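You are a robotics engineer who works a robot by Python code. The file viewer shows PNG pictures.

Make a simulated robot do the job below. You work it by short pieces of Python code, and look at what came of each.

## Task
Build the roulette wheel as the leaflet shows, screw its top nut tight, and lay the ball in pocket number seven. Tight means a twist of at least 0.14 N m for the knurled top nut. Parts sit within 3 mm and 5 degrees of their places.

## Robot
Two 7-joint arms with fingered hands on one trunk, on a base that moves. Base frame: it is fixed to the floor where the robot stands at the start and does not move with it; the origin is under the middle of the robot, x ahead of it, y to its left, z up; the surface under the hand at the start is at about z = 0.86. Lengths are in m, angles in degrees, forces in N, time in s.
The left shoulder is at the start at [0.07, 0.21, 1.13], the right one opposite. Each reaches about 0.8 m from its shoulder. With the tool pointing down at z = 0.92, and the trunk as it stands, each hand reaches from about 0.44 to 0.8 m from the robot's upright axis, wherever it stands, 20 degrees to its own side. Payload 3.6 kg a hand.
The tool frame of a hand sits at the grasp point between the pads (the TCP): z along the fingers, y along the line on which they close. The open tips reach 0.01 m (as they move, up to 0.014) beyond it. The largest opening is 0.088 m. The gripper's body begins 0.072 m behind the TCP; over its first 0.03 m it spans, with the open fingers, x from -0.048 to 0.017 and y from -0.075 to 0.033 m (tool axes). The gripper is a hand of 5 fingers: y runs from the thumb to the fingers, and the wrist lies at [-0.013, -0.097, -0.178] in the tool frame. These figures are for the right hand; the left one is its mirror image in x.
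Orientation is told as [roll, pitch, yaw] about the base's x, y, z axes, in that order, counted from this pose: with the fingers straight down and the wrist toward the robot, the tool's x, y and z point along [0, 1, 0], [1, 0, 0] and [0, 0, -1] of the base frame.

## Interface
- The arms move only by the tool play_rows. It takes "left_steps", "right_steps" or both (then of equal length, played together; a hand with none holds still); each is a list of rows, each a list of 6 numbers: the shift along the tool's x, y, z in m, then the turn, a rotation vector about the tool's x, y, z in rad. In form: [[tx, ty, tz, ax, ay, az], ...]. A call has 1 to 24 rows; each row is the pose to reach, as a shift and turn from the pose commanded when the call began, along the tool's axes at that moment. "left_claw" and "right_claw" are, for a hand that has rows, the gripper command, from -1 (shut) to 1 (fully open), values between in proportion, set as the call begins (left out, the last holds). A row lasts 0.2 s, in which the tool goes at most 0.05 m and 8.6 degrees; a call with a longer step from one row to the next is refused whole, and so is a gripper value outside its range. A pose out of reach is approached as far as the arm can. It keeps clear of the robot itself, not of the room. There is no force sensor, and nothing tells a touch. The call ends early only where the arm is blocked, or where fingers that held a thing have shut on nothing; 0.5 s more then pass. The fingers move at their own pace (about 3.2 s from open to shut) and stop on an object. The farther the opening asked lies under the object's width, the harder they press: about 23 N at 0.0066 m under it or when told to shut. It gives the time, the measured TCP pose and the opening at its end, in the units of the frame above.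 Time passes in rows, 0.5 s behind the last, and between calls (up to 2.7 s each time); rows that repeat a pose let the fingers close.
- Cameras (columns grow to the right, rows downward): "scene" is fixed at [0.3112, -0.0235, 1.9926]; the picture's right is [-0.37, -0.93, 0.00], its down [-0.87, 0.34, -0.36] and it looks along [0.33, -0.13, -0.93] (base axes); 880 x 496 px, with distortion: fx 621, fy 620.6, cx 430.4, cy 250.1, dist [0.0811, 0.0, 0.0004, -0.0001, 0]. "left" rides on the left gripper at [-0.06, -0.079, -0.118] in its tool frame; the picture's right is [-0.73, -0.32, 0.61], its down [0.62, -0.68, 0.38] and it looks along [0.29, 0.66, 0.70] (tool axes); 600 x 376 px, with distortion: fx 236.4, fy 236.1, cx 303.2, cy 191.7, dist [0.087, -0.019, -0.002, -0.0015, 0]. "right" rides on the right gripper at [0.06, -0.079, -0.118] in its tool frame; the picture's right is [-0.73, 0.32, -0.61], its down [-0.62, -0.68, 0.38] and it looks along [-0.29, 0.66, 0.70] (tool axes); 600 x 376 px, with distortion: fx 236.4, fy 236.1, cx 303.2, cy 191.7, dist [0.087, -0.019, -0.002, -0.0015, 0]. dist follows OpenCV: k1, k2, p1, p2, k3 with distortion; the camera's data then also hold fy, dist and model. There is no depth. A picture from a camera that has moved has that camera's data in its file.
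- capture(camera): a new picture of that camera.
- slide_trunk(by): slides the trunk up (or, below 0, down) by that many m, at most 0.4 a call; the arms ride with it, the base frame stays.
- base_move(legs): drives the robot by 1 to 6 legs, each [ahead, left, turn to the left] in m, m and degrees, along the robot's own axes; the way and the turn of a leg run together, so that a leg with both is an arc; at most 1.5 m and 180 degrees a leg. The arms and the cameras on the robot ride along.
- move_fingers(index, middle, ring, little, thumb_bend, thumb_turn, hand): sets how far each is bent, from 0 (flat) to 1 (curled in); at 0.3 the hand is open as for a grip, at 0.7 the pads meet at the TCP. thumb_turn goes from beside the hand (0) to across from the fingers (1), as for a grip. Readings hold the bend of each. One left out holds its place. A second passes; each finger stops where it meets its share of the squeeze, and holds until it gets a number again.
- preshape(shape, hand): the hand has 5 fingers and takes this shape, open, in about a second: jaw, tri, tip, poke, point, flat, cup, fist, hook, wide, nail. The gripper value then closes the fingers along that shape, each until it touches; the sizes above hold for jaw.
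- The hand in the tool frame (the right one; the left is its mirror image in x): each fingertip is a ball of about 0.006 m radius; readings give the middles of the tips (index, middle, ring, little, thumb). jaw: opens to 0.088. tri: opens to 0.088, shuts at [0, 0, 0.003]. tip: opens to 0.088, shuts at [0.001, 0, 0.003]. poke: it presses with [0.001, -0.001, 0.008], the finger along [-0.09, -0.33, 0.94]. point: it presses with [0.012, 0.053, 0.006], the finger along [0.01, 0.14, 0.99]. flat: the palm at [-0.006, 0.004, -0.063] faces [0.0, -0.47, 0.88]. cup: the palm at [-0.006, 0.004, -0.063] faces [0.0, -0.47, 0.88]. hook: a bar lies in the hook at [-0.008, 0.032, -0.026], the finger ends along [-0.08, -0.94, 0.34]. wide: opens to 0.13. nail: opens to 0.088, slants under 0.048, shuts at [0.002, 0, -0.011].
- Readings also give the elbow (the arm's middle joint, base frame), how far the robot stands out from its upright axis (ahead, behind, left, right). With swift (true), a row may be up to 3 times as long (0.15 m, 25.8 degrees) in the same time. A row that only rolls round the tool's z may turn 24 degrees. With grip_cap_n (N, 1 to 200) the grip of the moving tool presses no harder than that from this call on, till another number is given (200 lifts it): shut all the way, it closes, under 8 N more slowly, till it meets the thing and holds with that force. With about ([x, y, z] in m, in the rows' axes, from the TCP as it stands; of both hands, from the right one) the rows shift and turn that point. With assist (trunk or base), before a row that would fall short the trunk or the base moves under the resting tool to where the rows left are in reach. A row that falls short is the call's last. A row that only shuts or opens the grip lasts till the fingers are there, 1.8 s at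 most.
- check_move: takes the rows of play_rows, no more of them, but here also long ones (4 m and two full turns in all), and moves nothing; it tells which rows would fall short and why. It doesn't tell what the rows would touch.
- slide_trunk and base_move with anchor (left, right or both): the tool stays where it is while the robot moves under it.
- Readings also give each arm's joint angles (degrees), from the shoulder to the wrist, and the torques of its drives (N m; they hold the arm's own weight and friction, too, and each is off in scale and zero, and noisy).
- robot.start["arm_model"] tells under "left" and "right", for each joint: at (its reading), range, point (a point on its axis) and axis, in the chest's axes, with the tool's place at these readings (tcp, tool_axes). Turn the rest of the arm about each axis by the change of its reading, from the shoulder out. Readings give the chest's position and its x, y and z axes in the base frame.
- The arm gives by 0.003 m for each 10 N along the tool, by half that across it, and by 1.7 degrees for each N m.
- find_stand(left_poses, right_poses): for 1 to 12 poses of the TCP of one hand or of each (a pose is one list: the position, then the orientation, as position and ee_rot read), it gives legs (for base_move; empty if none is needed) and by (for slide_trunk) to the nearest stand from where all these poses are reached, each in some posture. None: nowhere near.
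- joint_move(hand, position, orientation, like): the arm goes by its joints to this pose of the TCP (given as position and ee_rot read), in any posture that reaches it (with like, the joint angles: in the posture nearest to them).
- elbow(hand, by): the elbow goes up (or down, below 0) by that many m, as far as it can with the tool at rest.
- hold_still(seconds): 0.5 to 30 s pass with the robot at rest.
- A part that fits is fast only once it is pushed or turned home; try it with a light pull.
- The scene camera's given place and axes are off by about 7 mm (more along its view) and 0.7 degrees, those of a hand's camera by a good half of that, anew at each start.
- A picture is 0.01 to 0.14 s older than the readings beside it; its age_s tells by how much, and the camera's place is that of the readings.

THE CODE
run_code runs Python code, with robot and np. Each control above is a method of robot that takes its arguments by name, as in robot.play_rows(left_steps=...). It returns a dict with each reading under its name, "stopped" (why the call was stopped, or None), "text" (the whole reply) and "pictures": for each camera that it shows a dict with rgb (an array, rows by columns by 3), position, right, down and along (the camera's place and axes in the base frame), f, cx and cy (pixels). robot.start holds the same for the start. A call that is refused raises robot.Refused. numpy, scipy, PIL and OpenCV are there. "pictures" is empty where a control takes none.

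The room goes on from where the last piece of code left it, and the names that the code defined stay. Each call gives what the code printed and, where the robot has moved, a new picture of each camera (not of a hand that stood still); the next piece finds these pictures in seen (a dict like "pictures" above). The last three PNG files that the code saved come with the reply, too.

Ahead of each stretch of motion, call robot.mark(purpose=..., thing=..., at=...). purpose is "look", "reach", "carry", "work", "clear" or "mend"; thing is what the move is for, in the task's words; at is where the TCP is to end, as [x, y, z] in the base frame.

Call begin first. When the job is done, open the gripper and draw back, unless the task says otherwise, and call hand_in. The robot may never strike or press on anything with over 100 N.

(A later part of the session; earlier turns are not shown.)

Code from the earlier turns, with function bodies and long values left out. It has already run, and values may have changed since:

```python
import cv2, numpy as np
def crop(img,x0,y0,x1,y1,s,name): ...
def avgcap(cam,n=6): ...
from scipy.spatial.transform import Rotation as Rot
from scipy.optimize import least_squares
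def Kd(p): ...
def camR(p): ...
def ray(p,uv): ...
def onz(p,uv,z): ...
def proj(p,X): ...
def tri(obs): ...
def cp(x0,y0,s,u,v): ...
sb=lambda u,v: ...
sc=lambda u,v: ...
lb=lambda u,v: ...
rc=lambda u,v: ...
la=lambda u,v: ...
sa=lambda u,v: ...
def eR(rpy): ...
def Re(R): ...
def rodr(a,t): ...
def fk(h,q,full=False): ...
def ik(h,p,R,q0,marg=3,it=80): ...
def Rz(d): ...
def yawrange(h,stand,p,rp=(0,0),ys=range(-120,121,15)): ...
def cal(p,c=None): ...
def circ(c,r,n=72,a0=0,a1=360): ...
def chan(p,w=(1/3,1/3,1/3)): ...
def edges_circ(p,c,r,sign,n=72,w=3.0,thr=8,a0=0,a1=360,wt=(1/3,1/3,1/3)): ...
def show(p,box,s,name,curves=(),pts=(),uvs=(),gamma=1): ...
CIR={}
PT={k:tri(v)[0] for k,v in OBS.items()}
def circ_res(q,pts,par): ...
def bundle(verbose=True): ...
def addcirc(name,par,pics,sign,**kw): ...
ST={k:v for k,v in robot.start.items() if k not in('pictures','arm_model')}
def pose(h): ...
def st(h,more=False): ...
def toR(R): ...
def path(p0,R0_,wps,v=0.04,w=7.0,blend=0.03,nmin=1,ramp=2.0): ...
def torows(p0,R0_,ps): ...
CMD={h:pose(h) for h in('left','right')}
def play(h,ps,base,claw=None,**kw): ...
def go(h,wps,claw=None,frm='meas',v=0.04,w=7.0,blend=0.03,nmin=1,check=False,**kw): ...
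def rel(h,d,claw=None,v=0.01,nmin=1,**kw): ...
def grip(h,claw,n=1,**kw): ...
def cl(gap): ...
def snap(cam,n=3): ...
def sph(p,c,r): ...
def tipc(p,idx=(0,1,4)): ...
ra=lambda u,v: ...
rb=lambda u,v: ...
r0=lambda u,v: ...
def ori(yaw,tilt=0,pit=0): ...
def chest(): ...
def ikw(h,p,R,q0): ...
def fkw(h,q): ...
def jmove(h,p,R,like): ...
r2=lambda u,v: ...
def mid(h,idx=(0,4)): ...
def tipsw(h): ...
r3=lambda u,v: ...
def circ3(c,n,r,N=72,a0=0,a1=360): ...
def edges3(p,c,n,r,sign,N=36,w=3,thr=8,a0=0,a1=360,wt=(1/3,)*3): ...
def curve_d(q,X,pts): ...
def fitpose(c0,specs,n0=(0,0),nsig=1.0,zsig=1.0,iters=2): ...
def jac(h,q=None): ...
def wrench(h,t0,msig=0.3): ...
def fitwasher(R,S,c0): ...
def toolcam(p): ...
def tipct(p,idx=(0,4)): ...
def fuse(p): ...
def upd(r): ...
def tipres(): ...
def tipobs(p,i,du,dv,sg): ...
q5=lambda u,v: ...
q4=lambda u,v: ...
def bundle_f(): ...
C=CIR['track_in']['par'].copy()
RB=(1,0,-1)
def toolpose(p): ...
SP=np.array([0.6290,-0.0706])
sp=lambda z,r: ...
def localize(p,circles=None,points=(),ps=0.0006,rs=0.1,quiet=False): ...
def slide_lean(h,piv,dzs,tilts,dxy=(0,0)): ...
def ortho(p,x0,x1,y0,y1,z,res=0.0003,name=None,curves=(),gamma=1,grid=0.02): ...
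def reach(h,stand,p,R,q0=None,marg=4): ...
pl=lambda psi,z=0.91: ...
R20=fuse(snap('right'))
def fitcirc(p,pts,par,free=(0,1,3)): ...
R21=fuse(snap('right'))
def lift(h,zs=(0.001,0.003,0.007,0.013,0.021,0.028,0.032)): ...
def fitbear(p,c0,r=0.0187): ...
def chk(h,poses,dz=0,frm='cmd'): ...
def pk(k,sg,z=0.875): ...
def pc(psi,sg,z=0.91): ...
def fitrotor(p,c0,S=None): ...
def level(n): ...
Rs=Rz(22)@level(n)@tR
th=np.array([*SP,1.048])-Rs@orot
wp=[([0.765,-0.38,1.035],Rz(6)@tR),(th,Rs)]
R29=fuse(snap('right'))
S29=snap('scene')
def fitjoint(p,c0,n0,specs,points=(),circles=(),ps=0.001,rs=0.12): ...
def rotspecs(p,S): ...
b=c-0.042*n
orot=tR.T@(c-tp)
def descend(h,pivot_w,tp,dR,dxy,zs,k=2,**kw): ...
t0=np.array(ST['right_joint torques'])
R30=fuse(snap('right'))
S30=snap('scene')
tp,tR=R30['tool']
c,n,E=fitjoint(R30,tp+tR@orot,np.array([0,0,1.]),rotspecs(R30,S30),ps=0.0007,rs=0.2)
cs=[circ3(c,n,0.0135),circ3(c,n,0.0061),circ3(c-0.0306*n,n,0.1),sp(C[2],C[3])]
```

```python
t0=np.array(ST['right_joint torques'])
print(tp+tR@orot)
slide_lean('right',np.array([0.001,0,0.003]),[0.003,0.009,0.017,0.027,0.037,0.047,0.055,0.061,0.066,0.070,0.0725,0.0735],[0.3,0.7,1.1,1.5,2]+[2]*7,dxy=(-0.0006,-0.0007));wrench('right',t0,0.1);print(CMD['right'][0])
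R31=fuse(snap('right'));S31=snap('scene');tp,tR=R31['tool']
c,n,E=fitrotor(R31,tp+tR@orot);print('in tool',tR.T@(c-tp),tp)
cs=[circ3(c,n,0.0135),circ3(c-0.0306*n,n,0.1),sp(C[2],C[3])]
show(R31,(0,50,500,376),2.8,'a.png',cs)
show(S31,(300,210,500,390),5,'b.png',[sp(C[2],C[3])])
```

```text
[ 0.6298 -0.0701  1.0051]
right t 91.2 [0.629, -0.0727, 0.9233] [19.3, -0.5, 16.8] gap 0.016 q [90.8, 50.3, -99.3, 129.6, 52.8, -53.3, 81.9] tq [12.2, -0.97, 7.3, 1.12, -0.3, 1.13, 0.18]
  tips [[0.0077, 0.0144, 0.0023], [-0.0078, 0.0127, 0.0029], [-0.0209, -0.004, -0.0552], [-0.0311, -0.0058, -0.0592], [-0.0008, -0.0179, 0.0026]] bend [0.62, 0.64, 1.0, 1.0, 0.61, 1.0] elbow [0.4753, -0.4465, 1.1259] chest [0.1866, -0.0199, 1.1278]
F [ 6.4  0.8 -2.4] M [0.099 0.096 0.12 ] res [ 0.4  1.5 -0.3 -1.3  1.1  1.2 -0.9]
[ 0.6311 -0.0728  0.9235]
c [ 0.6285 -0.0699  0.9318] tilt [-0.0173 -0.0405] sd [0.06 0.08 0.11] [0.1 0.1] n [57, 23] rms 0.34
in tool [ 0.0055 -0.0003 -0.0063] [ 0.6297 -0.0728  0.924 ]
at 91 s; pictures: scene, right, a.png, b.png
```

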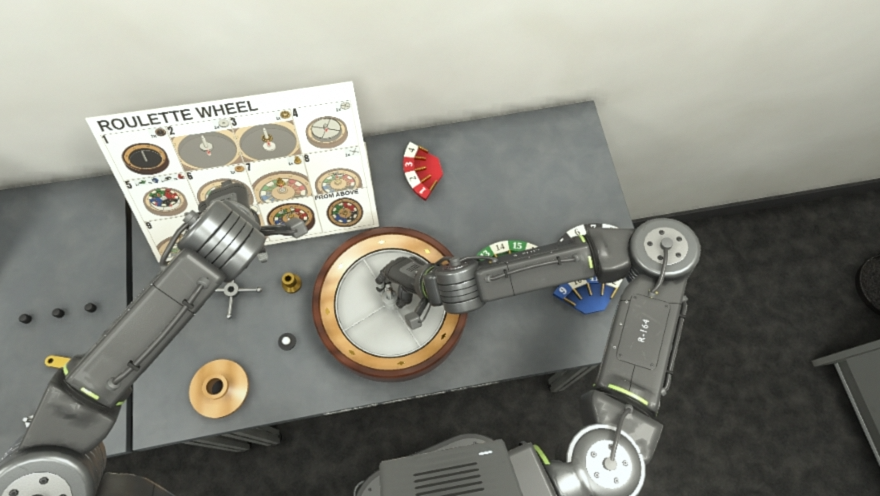

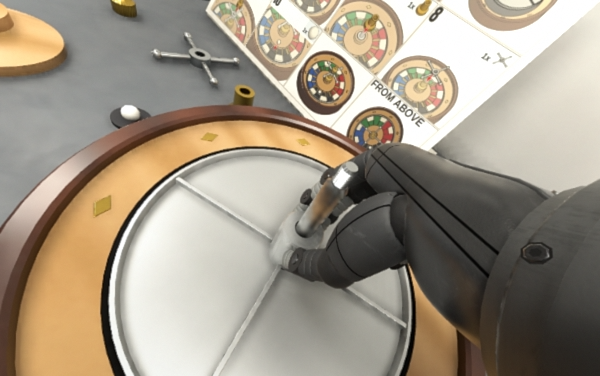

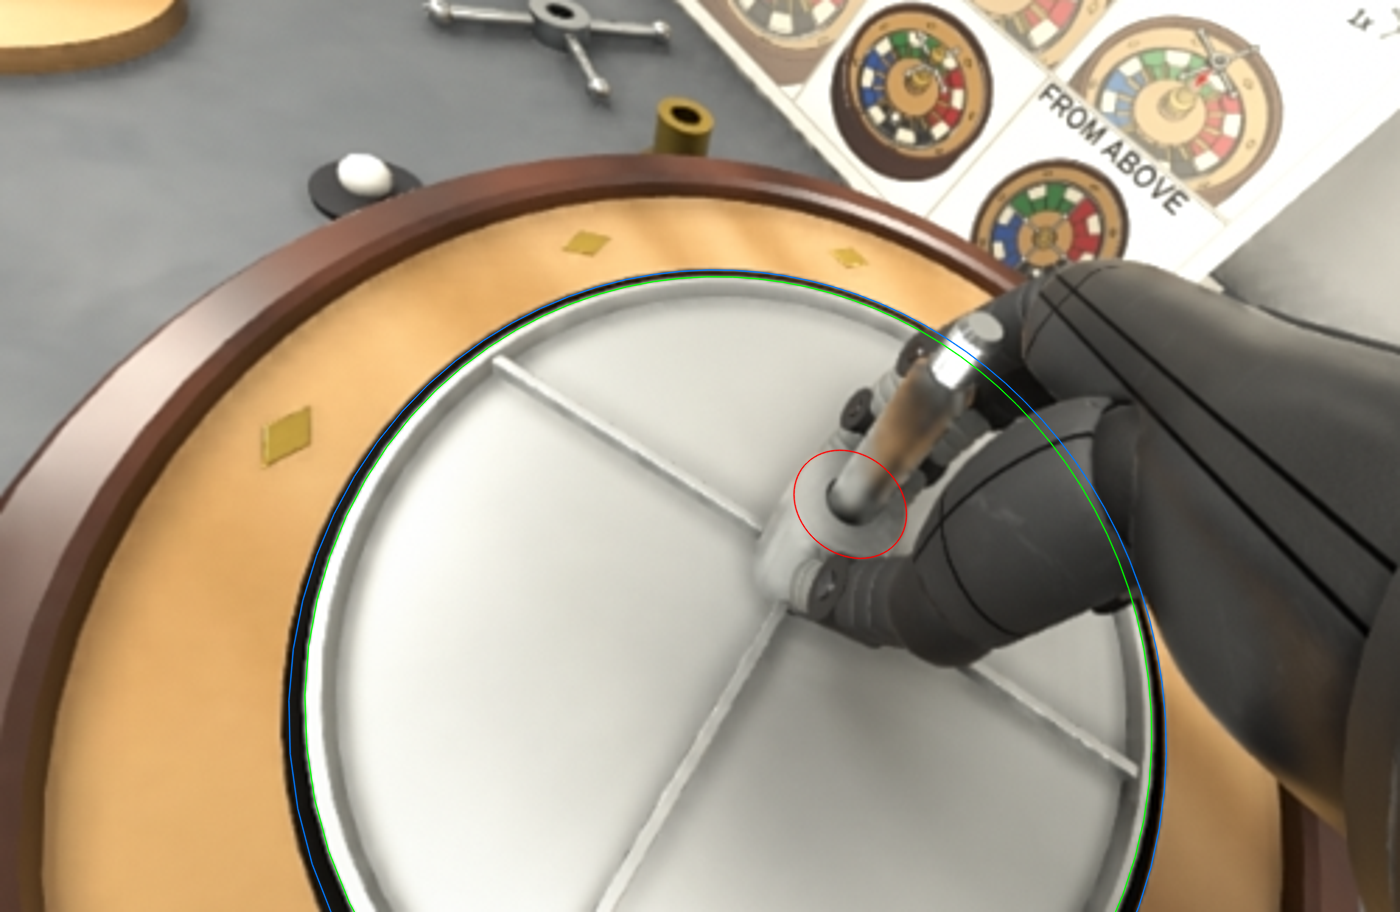

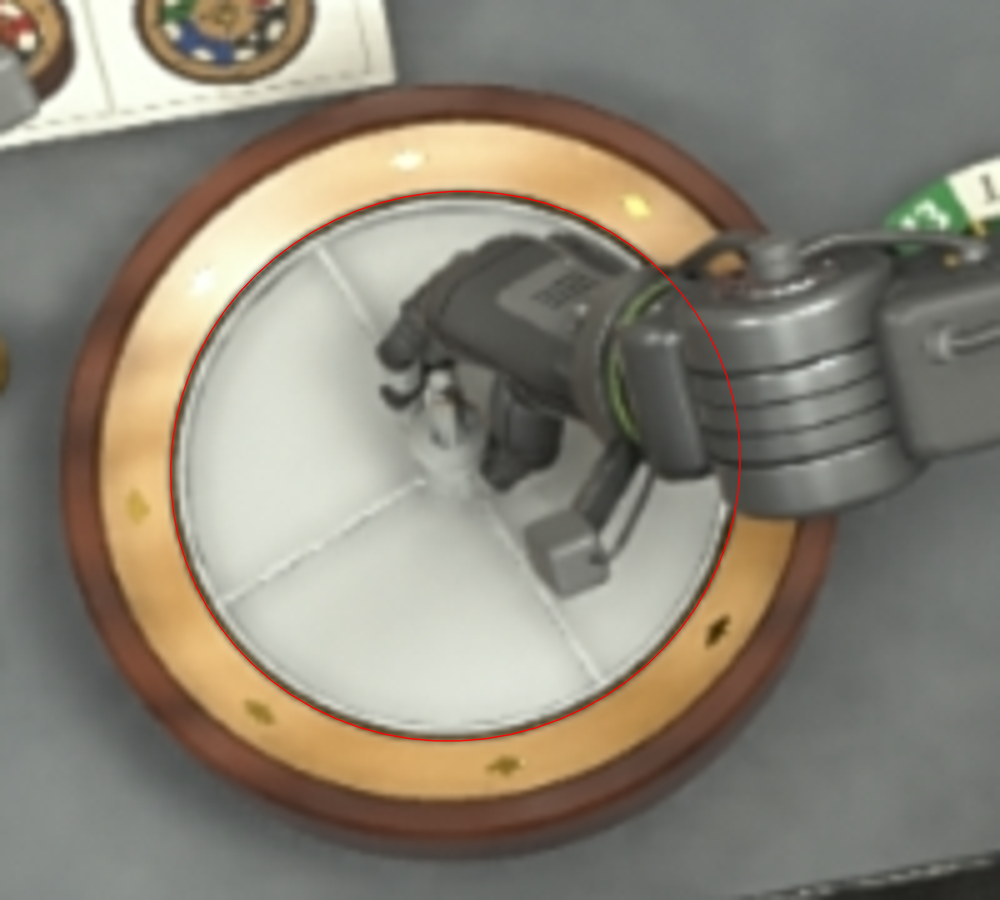

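```python
t0=np.array(ST['right_joint torques'])
rel('right',[0,0,-0.0028],v=0.002);wrench('right',t0,0.1)
robot.mark(purpose='clear',thing='rotor',at=[0.63,-0.073,1.09])
grip('right',cl(0.045))
R32=fuse(snap('right'));S32=snap('scene')
TRK=lambda:[(CIR['track_in']['par'],1,dict(n=120,thr=12,w=2.5,wt=RB))]
tp,tR=localize(R32,TRK(),ps=0.001);print(tp)
c,n,E=fitrotor(R32,np.r_[SP,0.9315])
show(R32,(0,50,500,376),2.8,'a.png',[circ3(c,n,0.0135),circ3(c-0.0306*n,n,0.1),sp(C[2],C[3])])
```

```text
right t 92.0 [0.6305, -0.0721, 0.9237] [19.3, -0.5, 16.8] gap 0.0161 q [90.6, 50.4, -99.4, 129.4, 52.6, -53.1, 81.8] tq [10.77, -0.36, 5.89, 0.16, -0.16, 0.78, 0.05]
F [-1.8  0.4  4.3] M [-0.075 -0.111 -0.123] res [ 0.3 -1.2 -0.4  1.4 -1.3 -0.9  1.1]
right t 93.8 [0.6316, -0.0711, 0.9203] [19.3, -0.4, 16.8] gap 0.0451 q [90.3, 50.1, -99.4, 129.2, 52.4, -53.0, 81.9] tq [11.39, 0.06, 5.66, 0.21, -0.33, 0.35, 0.05]
  tips [[0.0092, 0.0279, 0.0027], [-0.0071, 0.0286, 0.0029], [-0.0209, -0.0057, -0.0474], [-0.031, -0.0067, -0.0523], [0.0005, -0.0296, 0.0028]] bend [0.5, 0.5, 0.95, 0.97, 0.49, 1.0] elbow [0.4754, -0.4447, 1.1241] chest [0.1863, -0.0195, 1.1282]
own [ 0.02 -0.38  0.04] [-0.05 -0.03 -0.01] sd [0.23 0.39 0.15] n [63] med 0.08
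[ 0.6312 -0.072   0.9212]
c [ 0.6294 -0.0701  0.931 ] tilt [-0.1382  0.0073] sd [0.06 0.09 0.12] [0.1 0.1] n [56, 23] rms 0.33
at 94 s; pictures: scene, right, a.png
```

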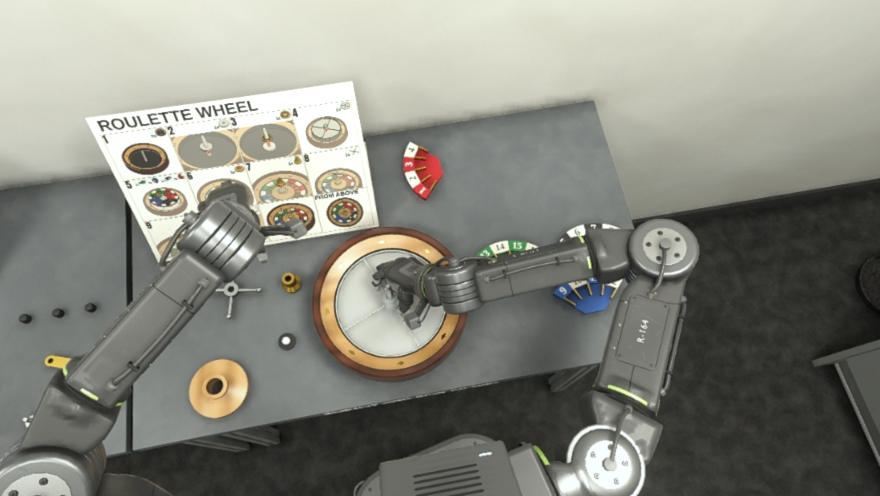

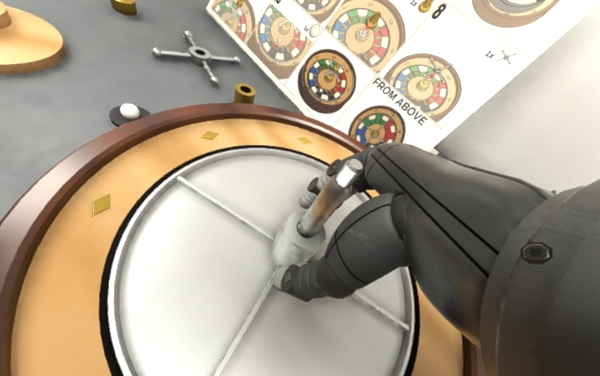

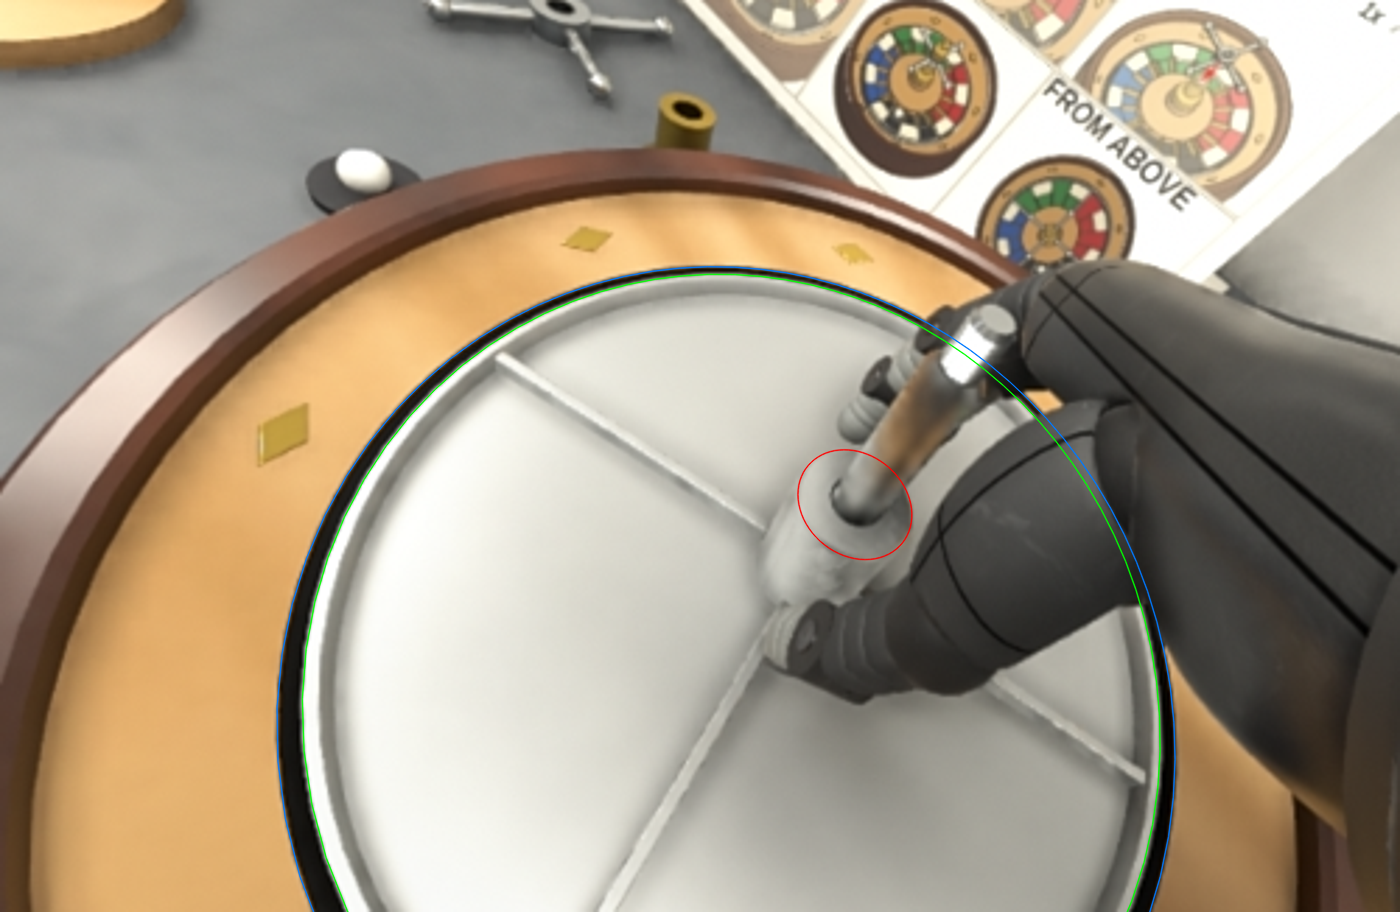

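```python
r=upd(robot.slide_trunk(by=0.16));st('right',True)
for h in ('left','right'): CMD[h]=pose(h)
robot.mark(purpose='reach',thing='green segment',at=[0.636,-0.3145,0.875])
p_,R_=pk('green',1,0.925)
go('right',[([0.636,-0.21,1.03],ori(45,10)),(p_,R_)],frm='cmd',v=0.04,w=8,blend=0.05)
upd(robot.preshape(shape='tip',hand='right'));st('right',True)
R33=fuse(snap('right'));S33=snap('scene')
show(R21,(0,30,260,270),5,'a.png',gamma=0.8)
show(R20,(10,125,220,300),6,'b.png',gamma=0.8)
show(R33,(160,140,420,376),5,'c.png',gamma=0.8)
```

```text
right t 96.3 [0.6304, -0.072, 1.08] [19.3, -0.4, 16.8] gap 0.0451 q [89.9, 50.2, -100.0, 129.1, 51.5, -52.6, 82.2] tq [11.71, 0.56, 5.85, 0.66, -0.27, 0.28, 0.03]
  tips [[0.0092, 0.0279, 0.0027], [-0.0071, 0.0286, 0.0029], [-0.0209, -0.0057, -0.0474], [-0.031, -0.0067, -0.0523], [0.0005, -0.0296, 0.0028]] bend [0.5, 0.5, 0.95, 0.96, 0.49, 1.0] elbow [0.4721, -0.4459, 1.287] chest [0.1875, -0.0194, 1.293]
right t 98.8 [0.6358, -0.3166, 0.9238] [-0.2, -0.2, 73.5] gap 0.0451 q [74.3, 69.6, -105.1, 94.7, 122.3, -40.2, -72.5] tq [9.99, 2.27, 5.26, -0.04, 0.25, 0.11, 0.06]
right t 99.7 [0.6361, -0.3167, 0.9238] [-0.2, -0.1, 73.5] gap 0.0785 q [74.4, 69.6, -105.2, 94.7, 122.1, -40.2, -72.3] tq [9.45, 3.03, 5.54, 0.35, 0.31, 0.14, 0.0]
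  tips [[0.0011, 0.0477, 0.0036], [-0.008, -0.0023, -0.0362], [-0.0209, -0.0057, -0.0474], [-0.031, -0.0067, -0.0523], [-0.0005, -0.0504, 0.0003]] bend [0.32, 0.9, 0.95, 0.96, 0.35, 0.98] elbow [0.3802, -0.5075, 1.2484] chest [0.1861, -0.0197, 1.2913]
at 101 s; pictures: scene, right, left, a.png, b.png, c.png
```

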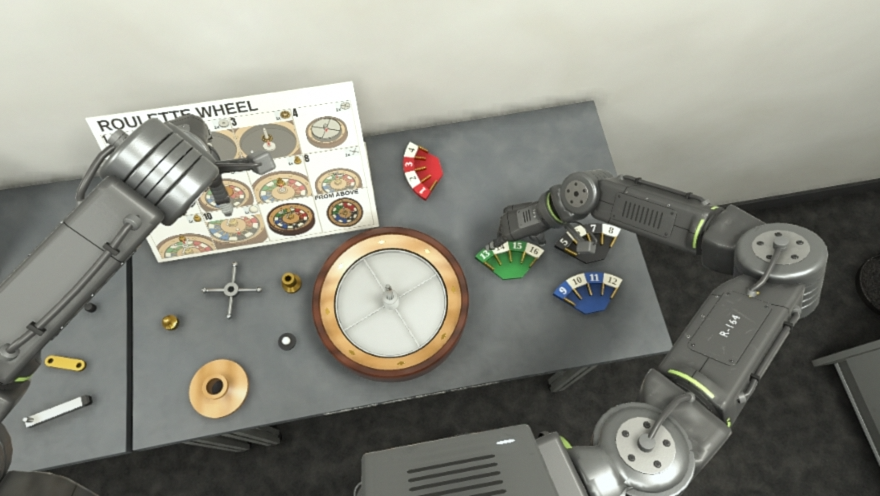

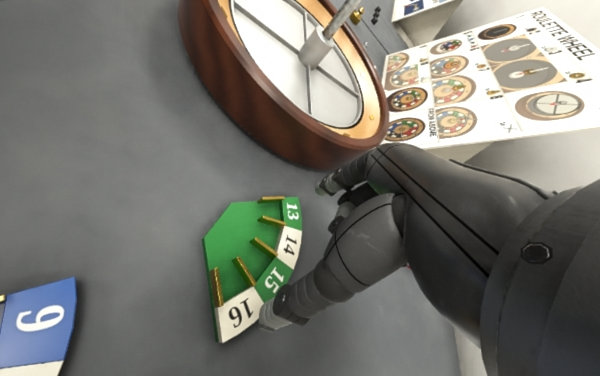

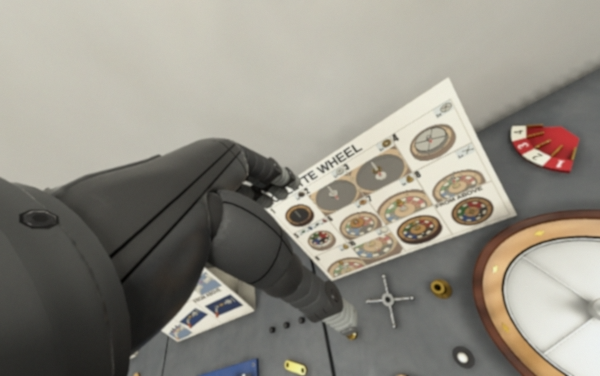

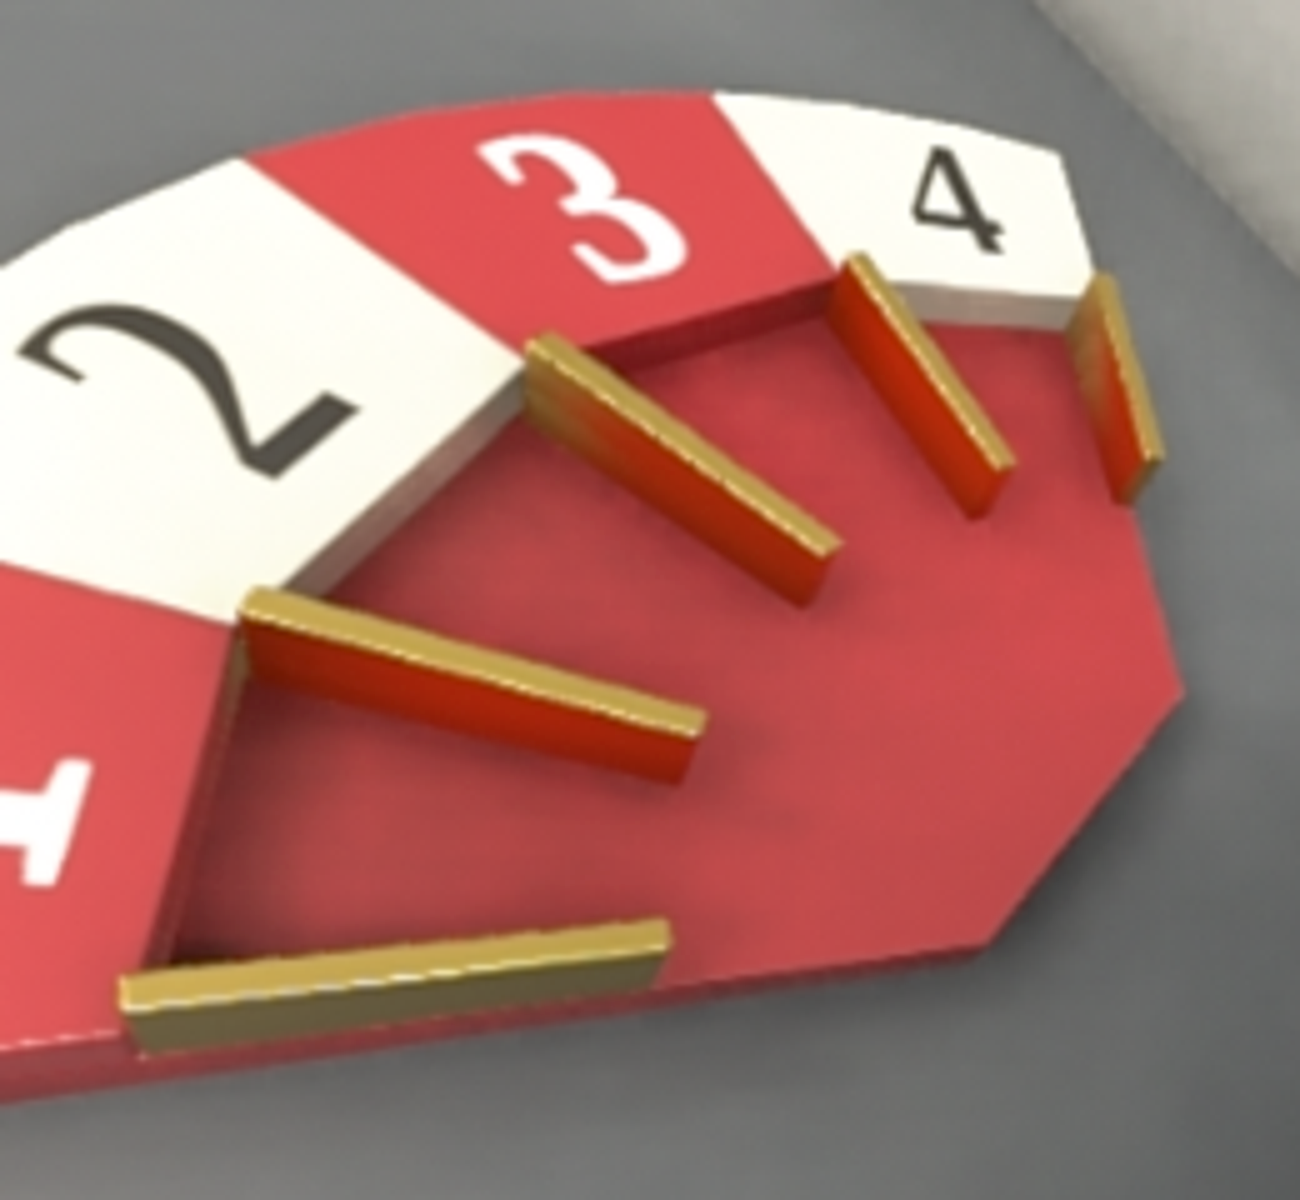

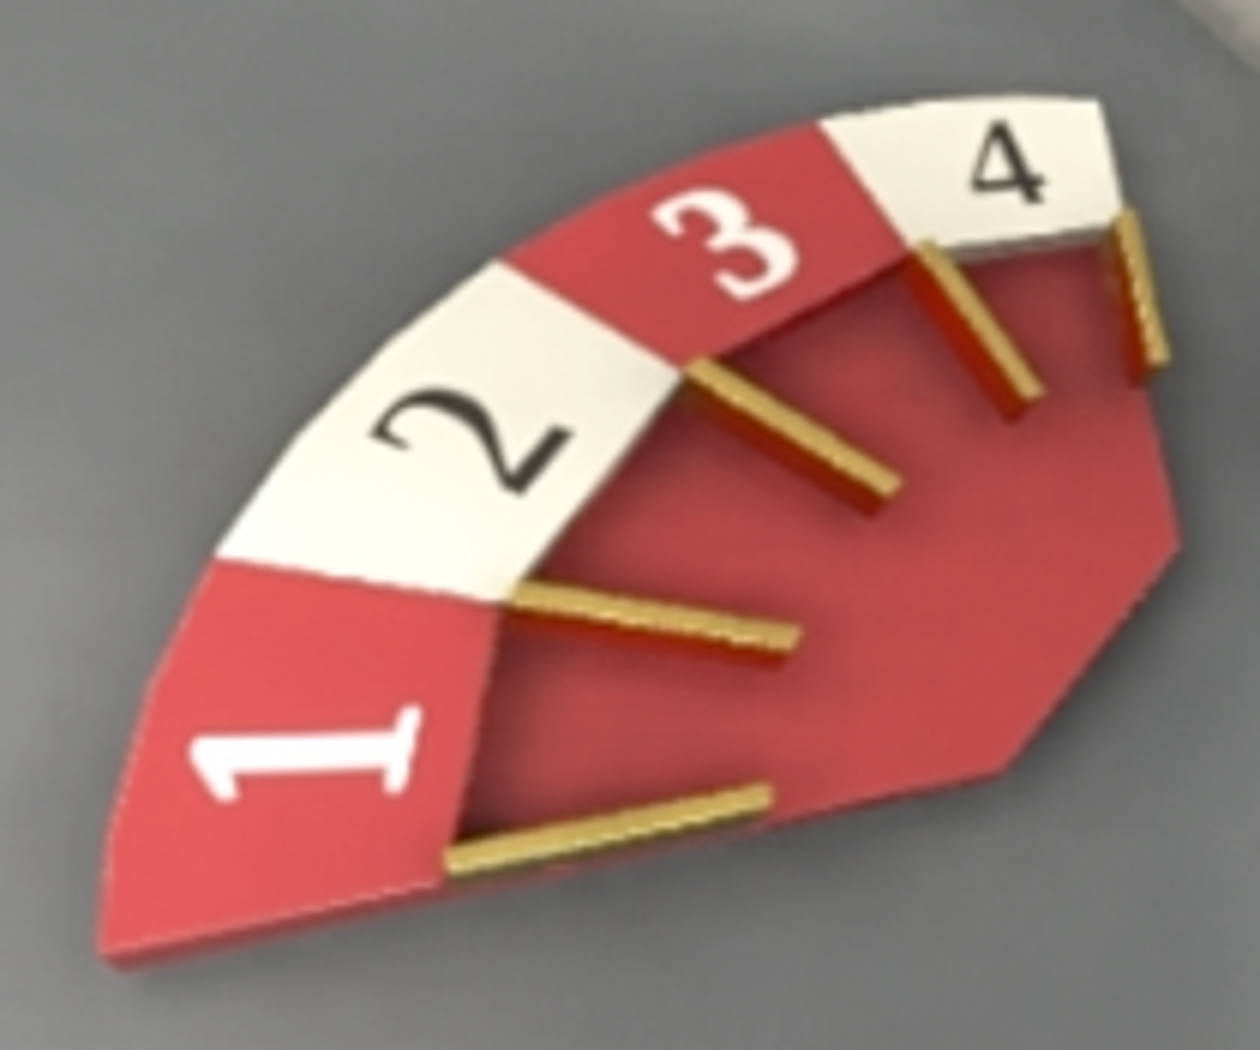

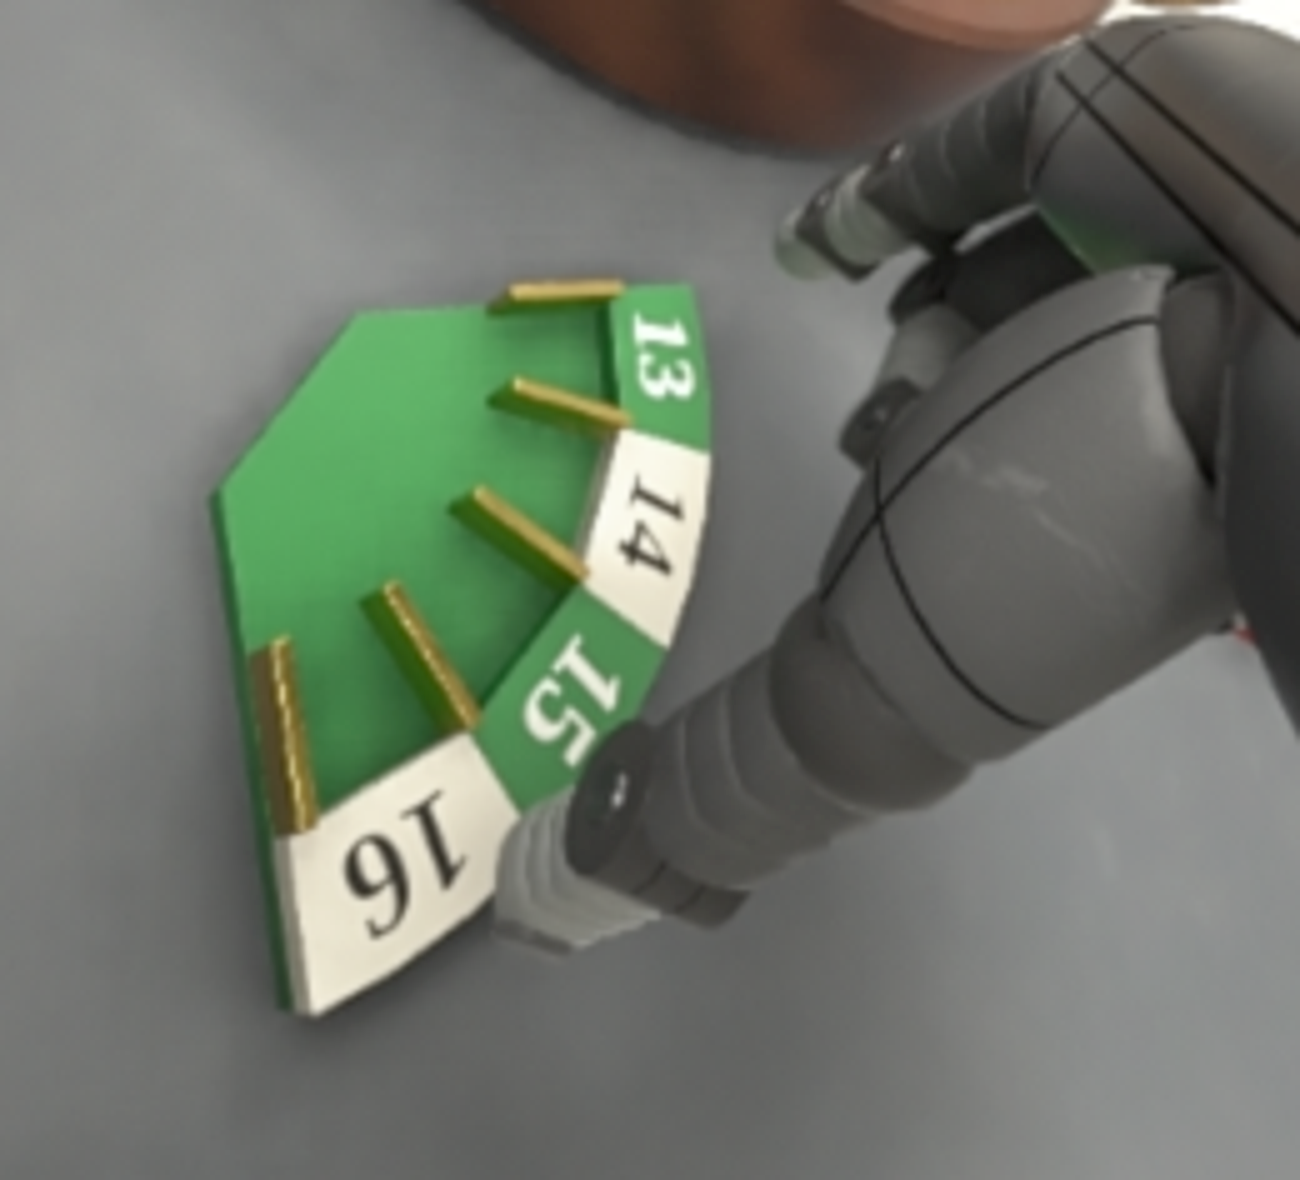

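```python
a21=lambda u,v:cp(0,30,5,u,v);a20=lambda u,v:cp(10,125,6,u,v);a33=lambda u,v:cp(160,140,5,u,v)
# index 0..4 = borders from the low number to the high number
M21=dict(o2=(243,157),o3=(712,92),o4=(1059,153),i1=(236,626),i2=(524,359),fi0=(669,935),fi1=(703,722),fi2=(833,548),fi3=(1007,466),fi4=(1154,461),fo0=(122,993),fo1=(249,602),fo2=(537,340),fo3=(854,257),fo4=(1102,275),c0=(988,941),c4=(1184,689),fb2=(805,605),fb1=(681,783))
M20=dict(o0=(99,951),o1=(216,555),o2=(497,259),o3=(817,121),o4=(1098,99),i1=(499,602),i2=(683,373),fi0=(771,796),fi1=(799,638),fi2=(895,490),fi3=(1035,397),fi4=(1159,363),fo0=(446,861),fo1=(511,594),fo2=(693,367),fo3=(923,245),fo4=(1124,212),c0=(1002,769),c4=(1180,544))
M33=dict(o0=(692,286),o1=(710,452),o2=(669,645),o4=(316,1016),i3=(470,733),fi0=(511,292),fi1=(515,383),fi2=(479,491),fi3=(390,584),fi4=(280,637),fo0=(622,286),fo1=(626,419),fo2=(586,573),fo3=(475,721),fo4=(308,826),c0=(357,315),c4=(221,487))
def segpts(g):
    Ro,Ri,r0,ae,cx,cy,h1,h2,h3,am,af0,af1=g
    an=np.radians([ae,am,0,-am,-ae]);D={}
    for i,a in enumerate(an):
        u=np.array([np.cos(a),np.sin(a)])
        D['o%d'%i]=np.r_[Ro*u,h2];D['i%d'%i]=np.r_[Ri*u,h2]
        b0=np.radians([af0,am,0,-am,-af0][i]);b1=np.radians([af1,am,0,-am,-af1][i])
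        D['fi%d'%i]=np.array([r0*np.cos(b0),r0*np.sin(b0),h3]);D['fo%d'%i]=np.array([Ri*np.cos(b1),Ri*np.sin(b1),h3])
        D['fb%d'%i]=np.array([r0*np.cos(b0)-0.001*np.sin(b0),r0*np.sin(b0)+0.001*np.cos(b0),h1])
    D['c0']=np.array([cx,cy,h1]);D['c4']=np.array([cx,-cy,h1]);return D
TZ=0.8606
def f(x):
    D=segpts(x[:12]);r=[]
    for p,M,m,ps,o in ((R21,M21,a21,x[12:15],x[18:21]),(R20,M20,a20,x[12:15],x[21:24]),(R33,M33,a33,x[15:18],x[24:27])):
        q=cal(p);X=np.array([Rz(ps[2])@D[k]+[ps[0],ps[1],TZ]-o for k in M])
        r.append(((proj(q,X)-np.array([m(*v) for v in M.values()]))/0.4).ravel());r.append(o/0.0005)
    return np.concatenate(r)
x0=np.r_[0.095,0.075,0.052,44,22,0.018,0.018,0.004,0.011,0.013,43,43, 0.865,-0.288,81.5, 0.575,-0.297,-16.5,np.zeros(9)]
s=least_squares(f,x0,x_scale=np.where(np.abs(x0)>2,1,0.001));print(s.x[:12],s.x[12:18],s.x[18:]*1000,np.sqrt((s.fun**2).mean())*.4)
G=s.x[:12].copy();SD=segpts(G);SEGP=dict(red=s.x[12:15].copy(),green=s.x[15:18].copy())
def segcurves(pos,R):
    Ro,Ri,r0,ae,cx,cy,h1,h2,h3=G[:9]
    band=np.r_[circ([0,0,h2],Ro,13,ae,-ae),[SD['i%d'%i] for i in (4,3,2,1,0)]]
    base=np.r_[circ([0,0,h1],Ro,13,ae,-ae),[SD['c4'],SD['c0']]]
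    return [c_@R.T+pos for c_ in [band,base]+[np.array([SD['fi%d'%i],SD['fo%d'%i]]) for i in range(5)]]
g=SEGP['green'];cs=segcurves(np.r_[g[:2],TZ],Rz(g[2]))
show(R33,(160,140,420,376),5,'a.png',cs,gamma=0.8);show(S33,(465,225,560,290),12,'b.png',cs)
ortho(S33,0.51,0.75,-0.19,0.05,0.899,0.00025,'c.png',[sp(0.9004,0.1)]);
```

```text
[       0.0944        0.074         0.0501       44.1757 15939947.1209      640.945         0.0064        0.0113        0.0149       22.8956       42.1386
       43.1078] [  0.8642  -0.2869  81.5102   0.5746  -0.2968 -15.3299] [ 0.0433 -0.2099  0.1372 -0.0433  0.2099  0.3404  0.     -0.     -0.4776] 21.474363330589117
at 101 s; pictures: a.png, b.png, c.png
```

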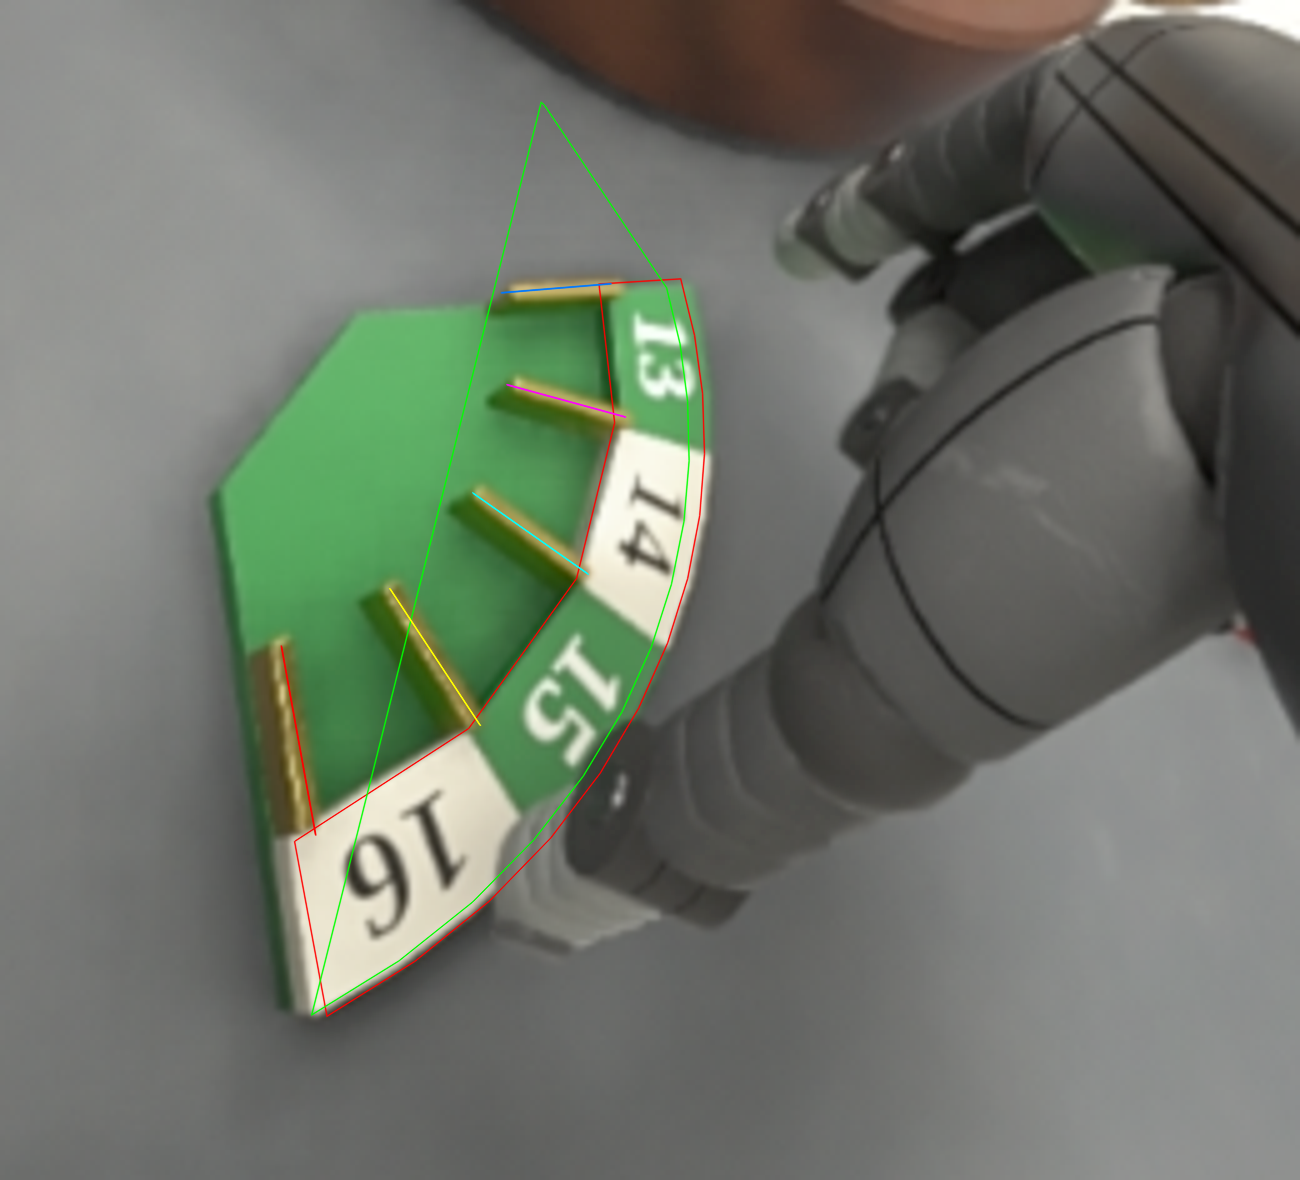

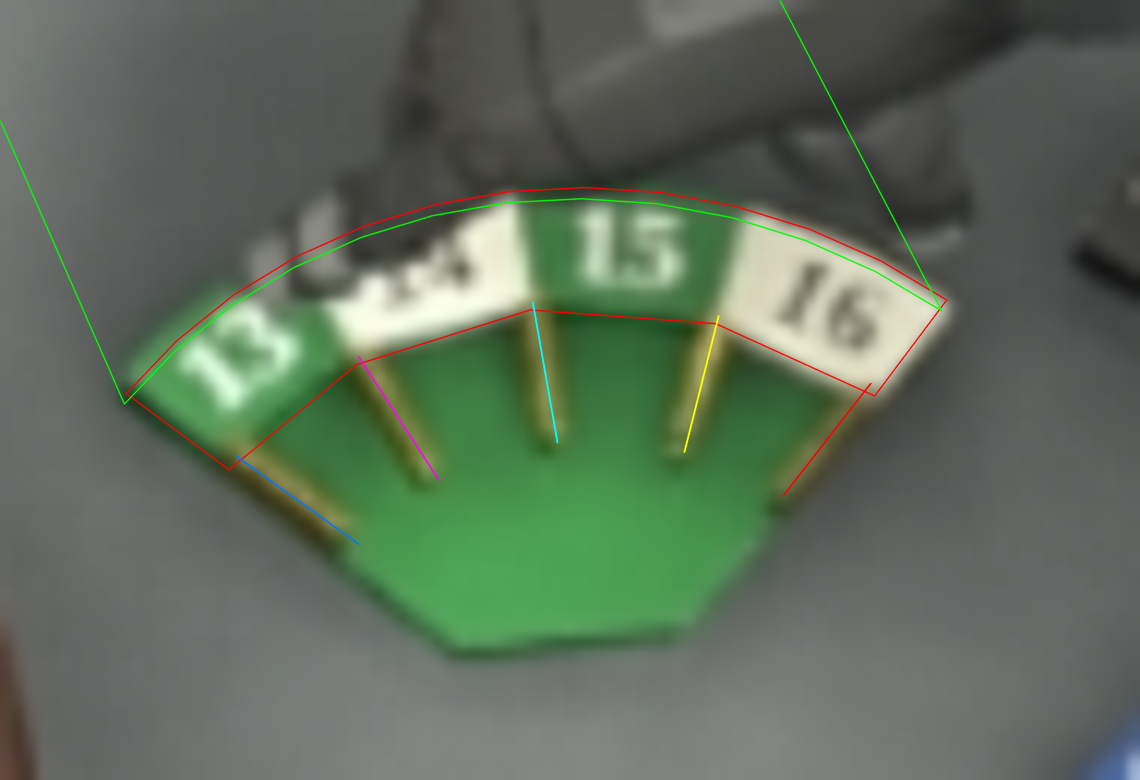

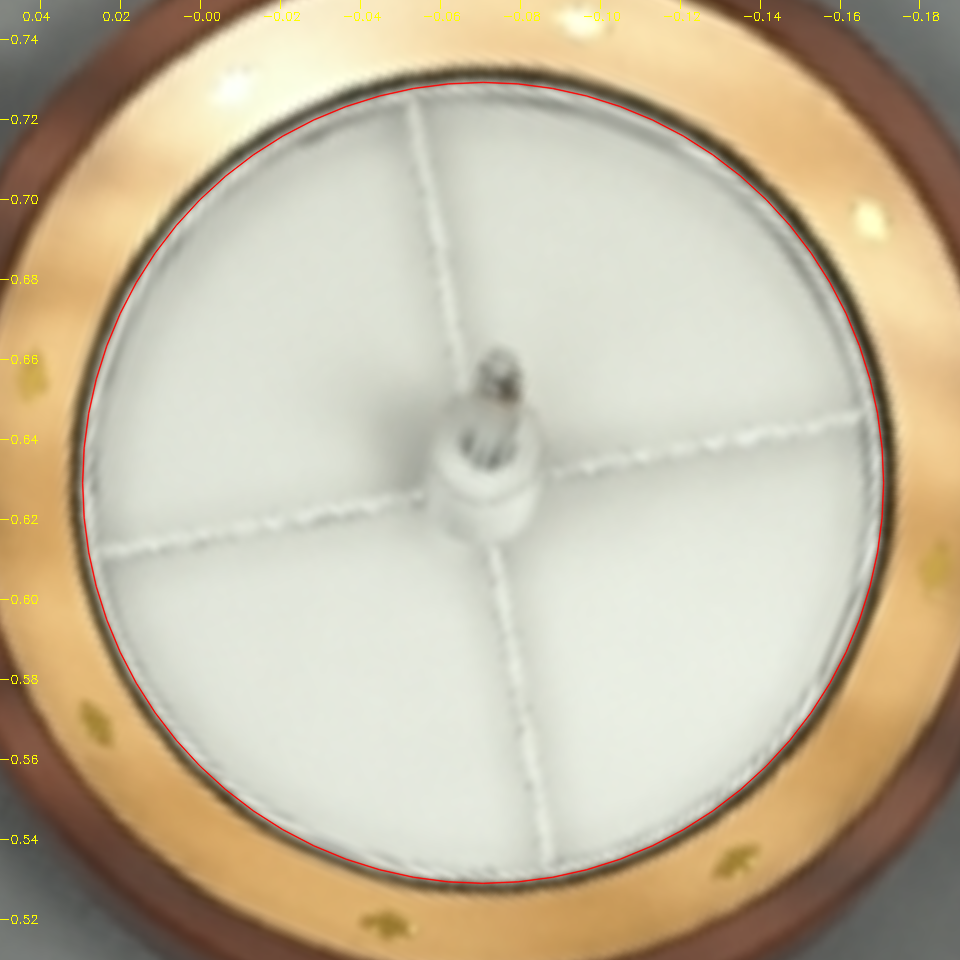

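```python
x0=np.r_[0.095,0.075,0.052,44,0.018,0.018,0.004,0.011,0.013,22,43,43, 0.865,-0.288,81.5, 0.575,-0.297,-16.5,np.zeros(9)]
s=least_squares(f,x0,x_scale=np.where(np.abs(x0)>2,1,0.001));print(s.x[:12],s.x[12:18],s.x[18:]*1000,np.sqrt((s.fun**2).mean())*.4)
G=s.x[:12].copy();SD=segpts(G);SEGP=dict(red=s.x[12:15].copy(),green=s.x[15:18].copy())
g=SEGP['green'];cs=segcurves(np.r_[g[:2],TZ]-s.x[24:27],Rz(g[2]))
show(R33,(160,140,420,376),4,'a.png',cs,gamma=0.8);show(S33,(465,225,560,290),10,'b.png',cs)
print(R33['tool'][0],CMD['right'][0])
```

```text
[ 0.0955  0.0753  0.0513 43.7858  0.021   0.0182  0.0053  0.0111  0.0142 22.6804 41.5423 42.5785] [  0.8649  -0.288   82.0128   0.5744  -0.2944 -17.0584] [-0.0201 -0.2241  0.0906  0.0201  0.2241  0.338   0.     -0.     -0.4286] 0.4877700792244117
[ 0.636 -0.317  0.924] [ 0.636  -0.3145  0.925 ]
at 101 s; pictures: a.png, b.png
```

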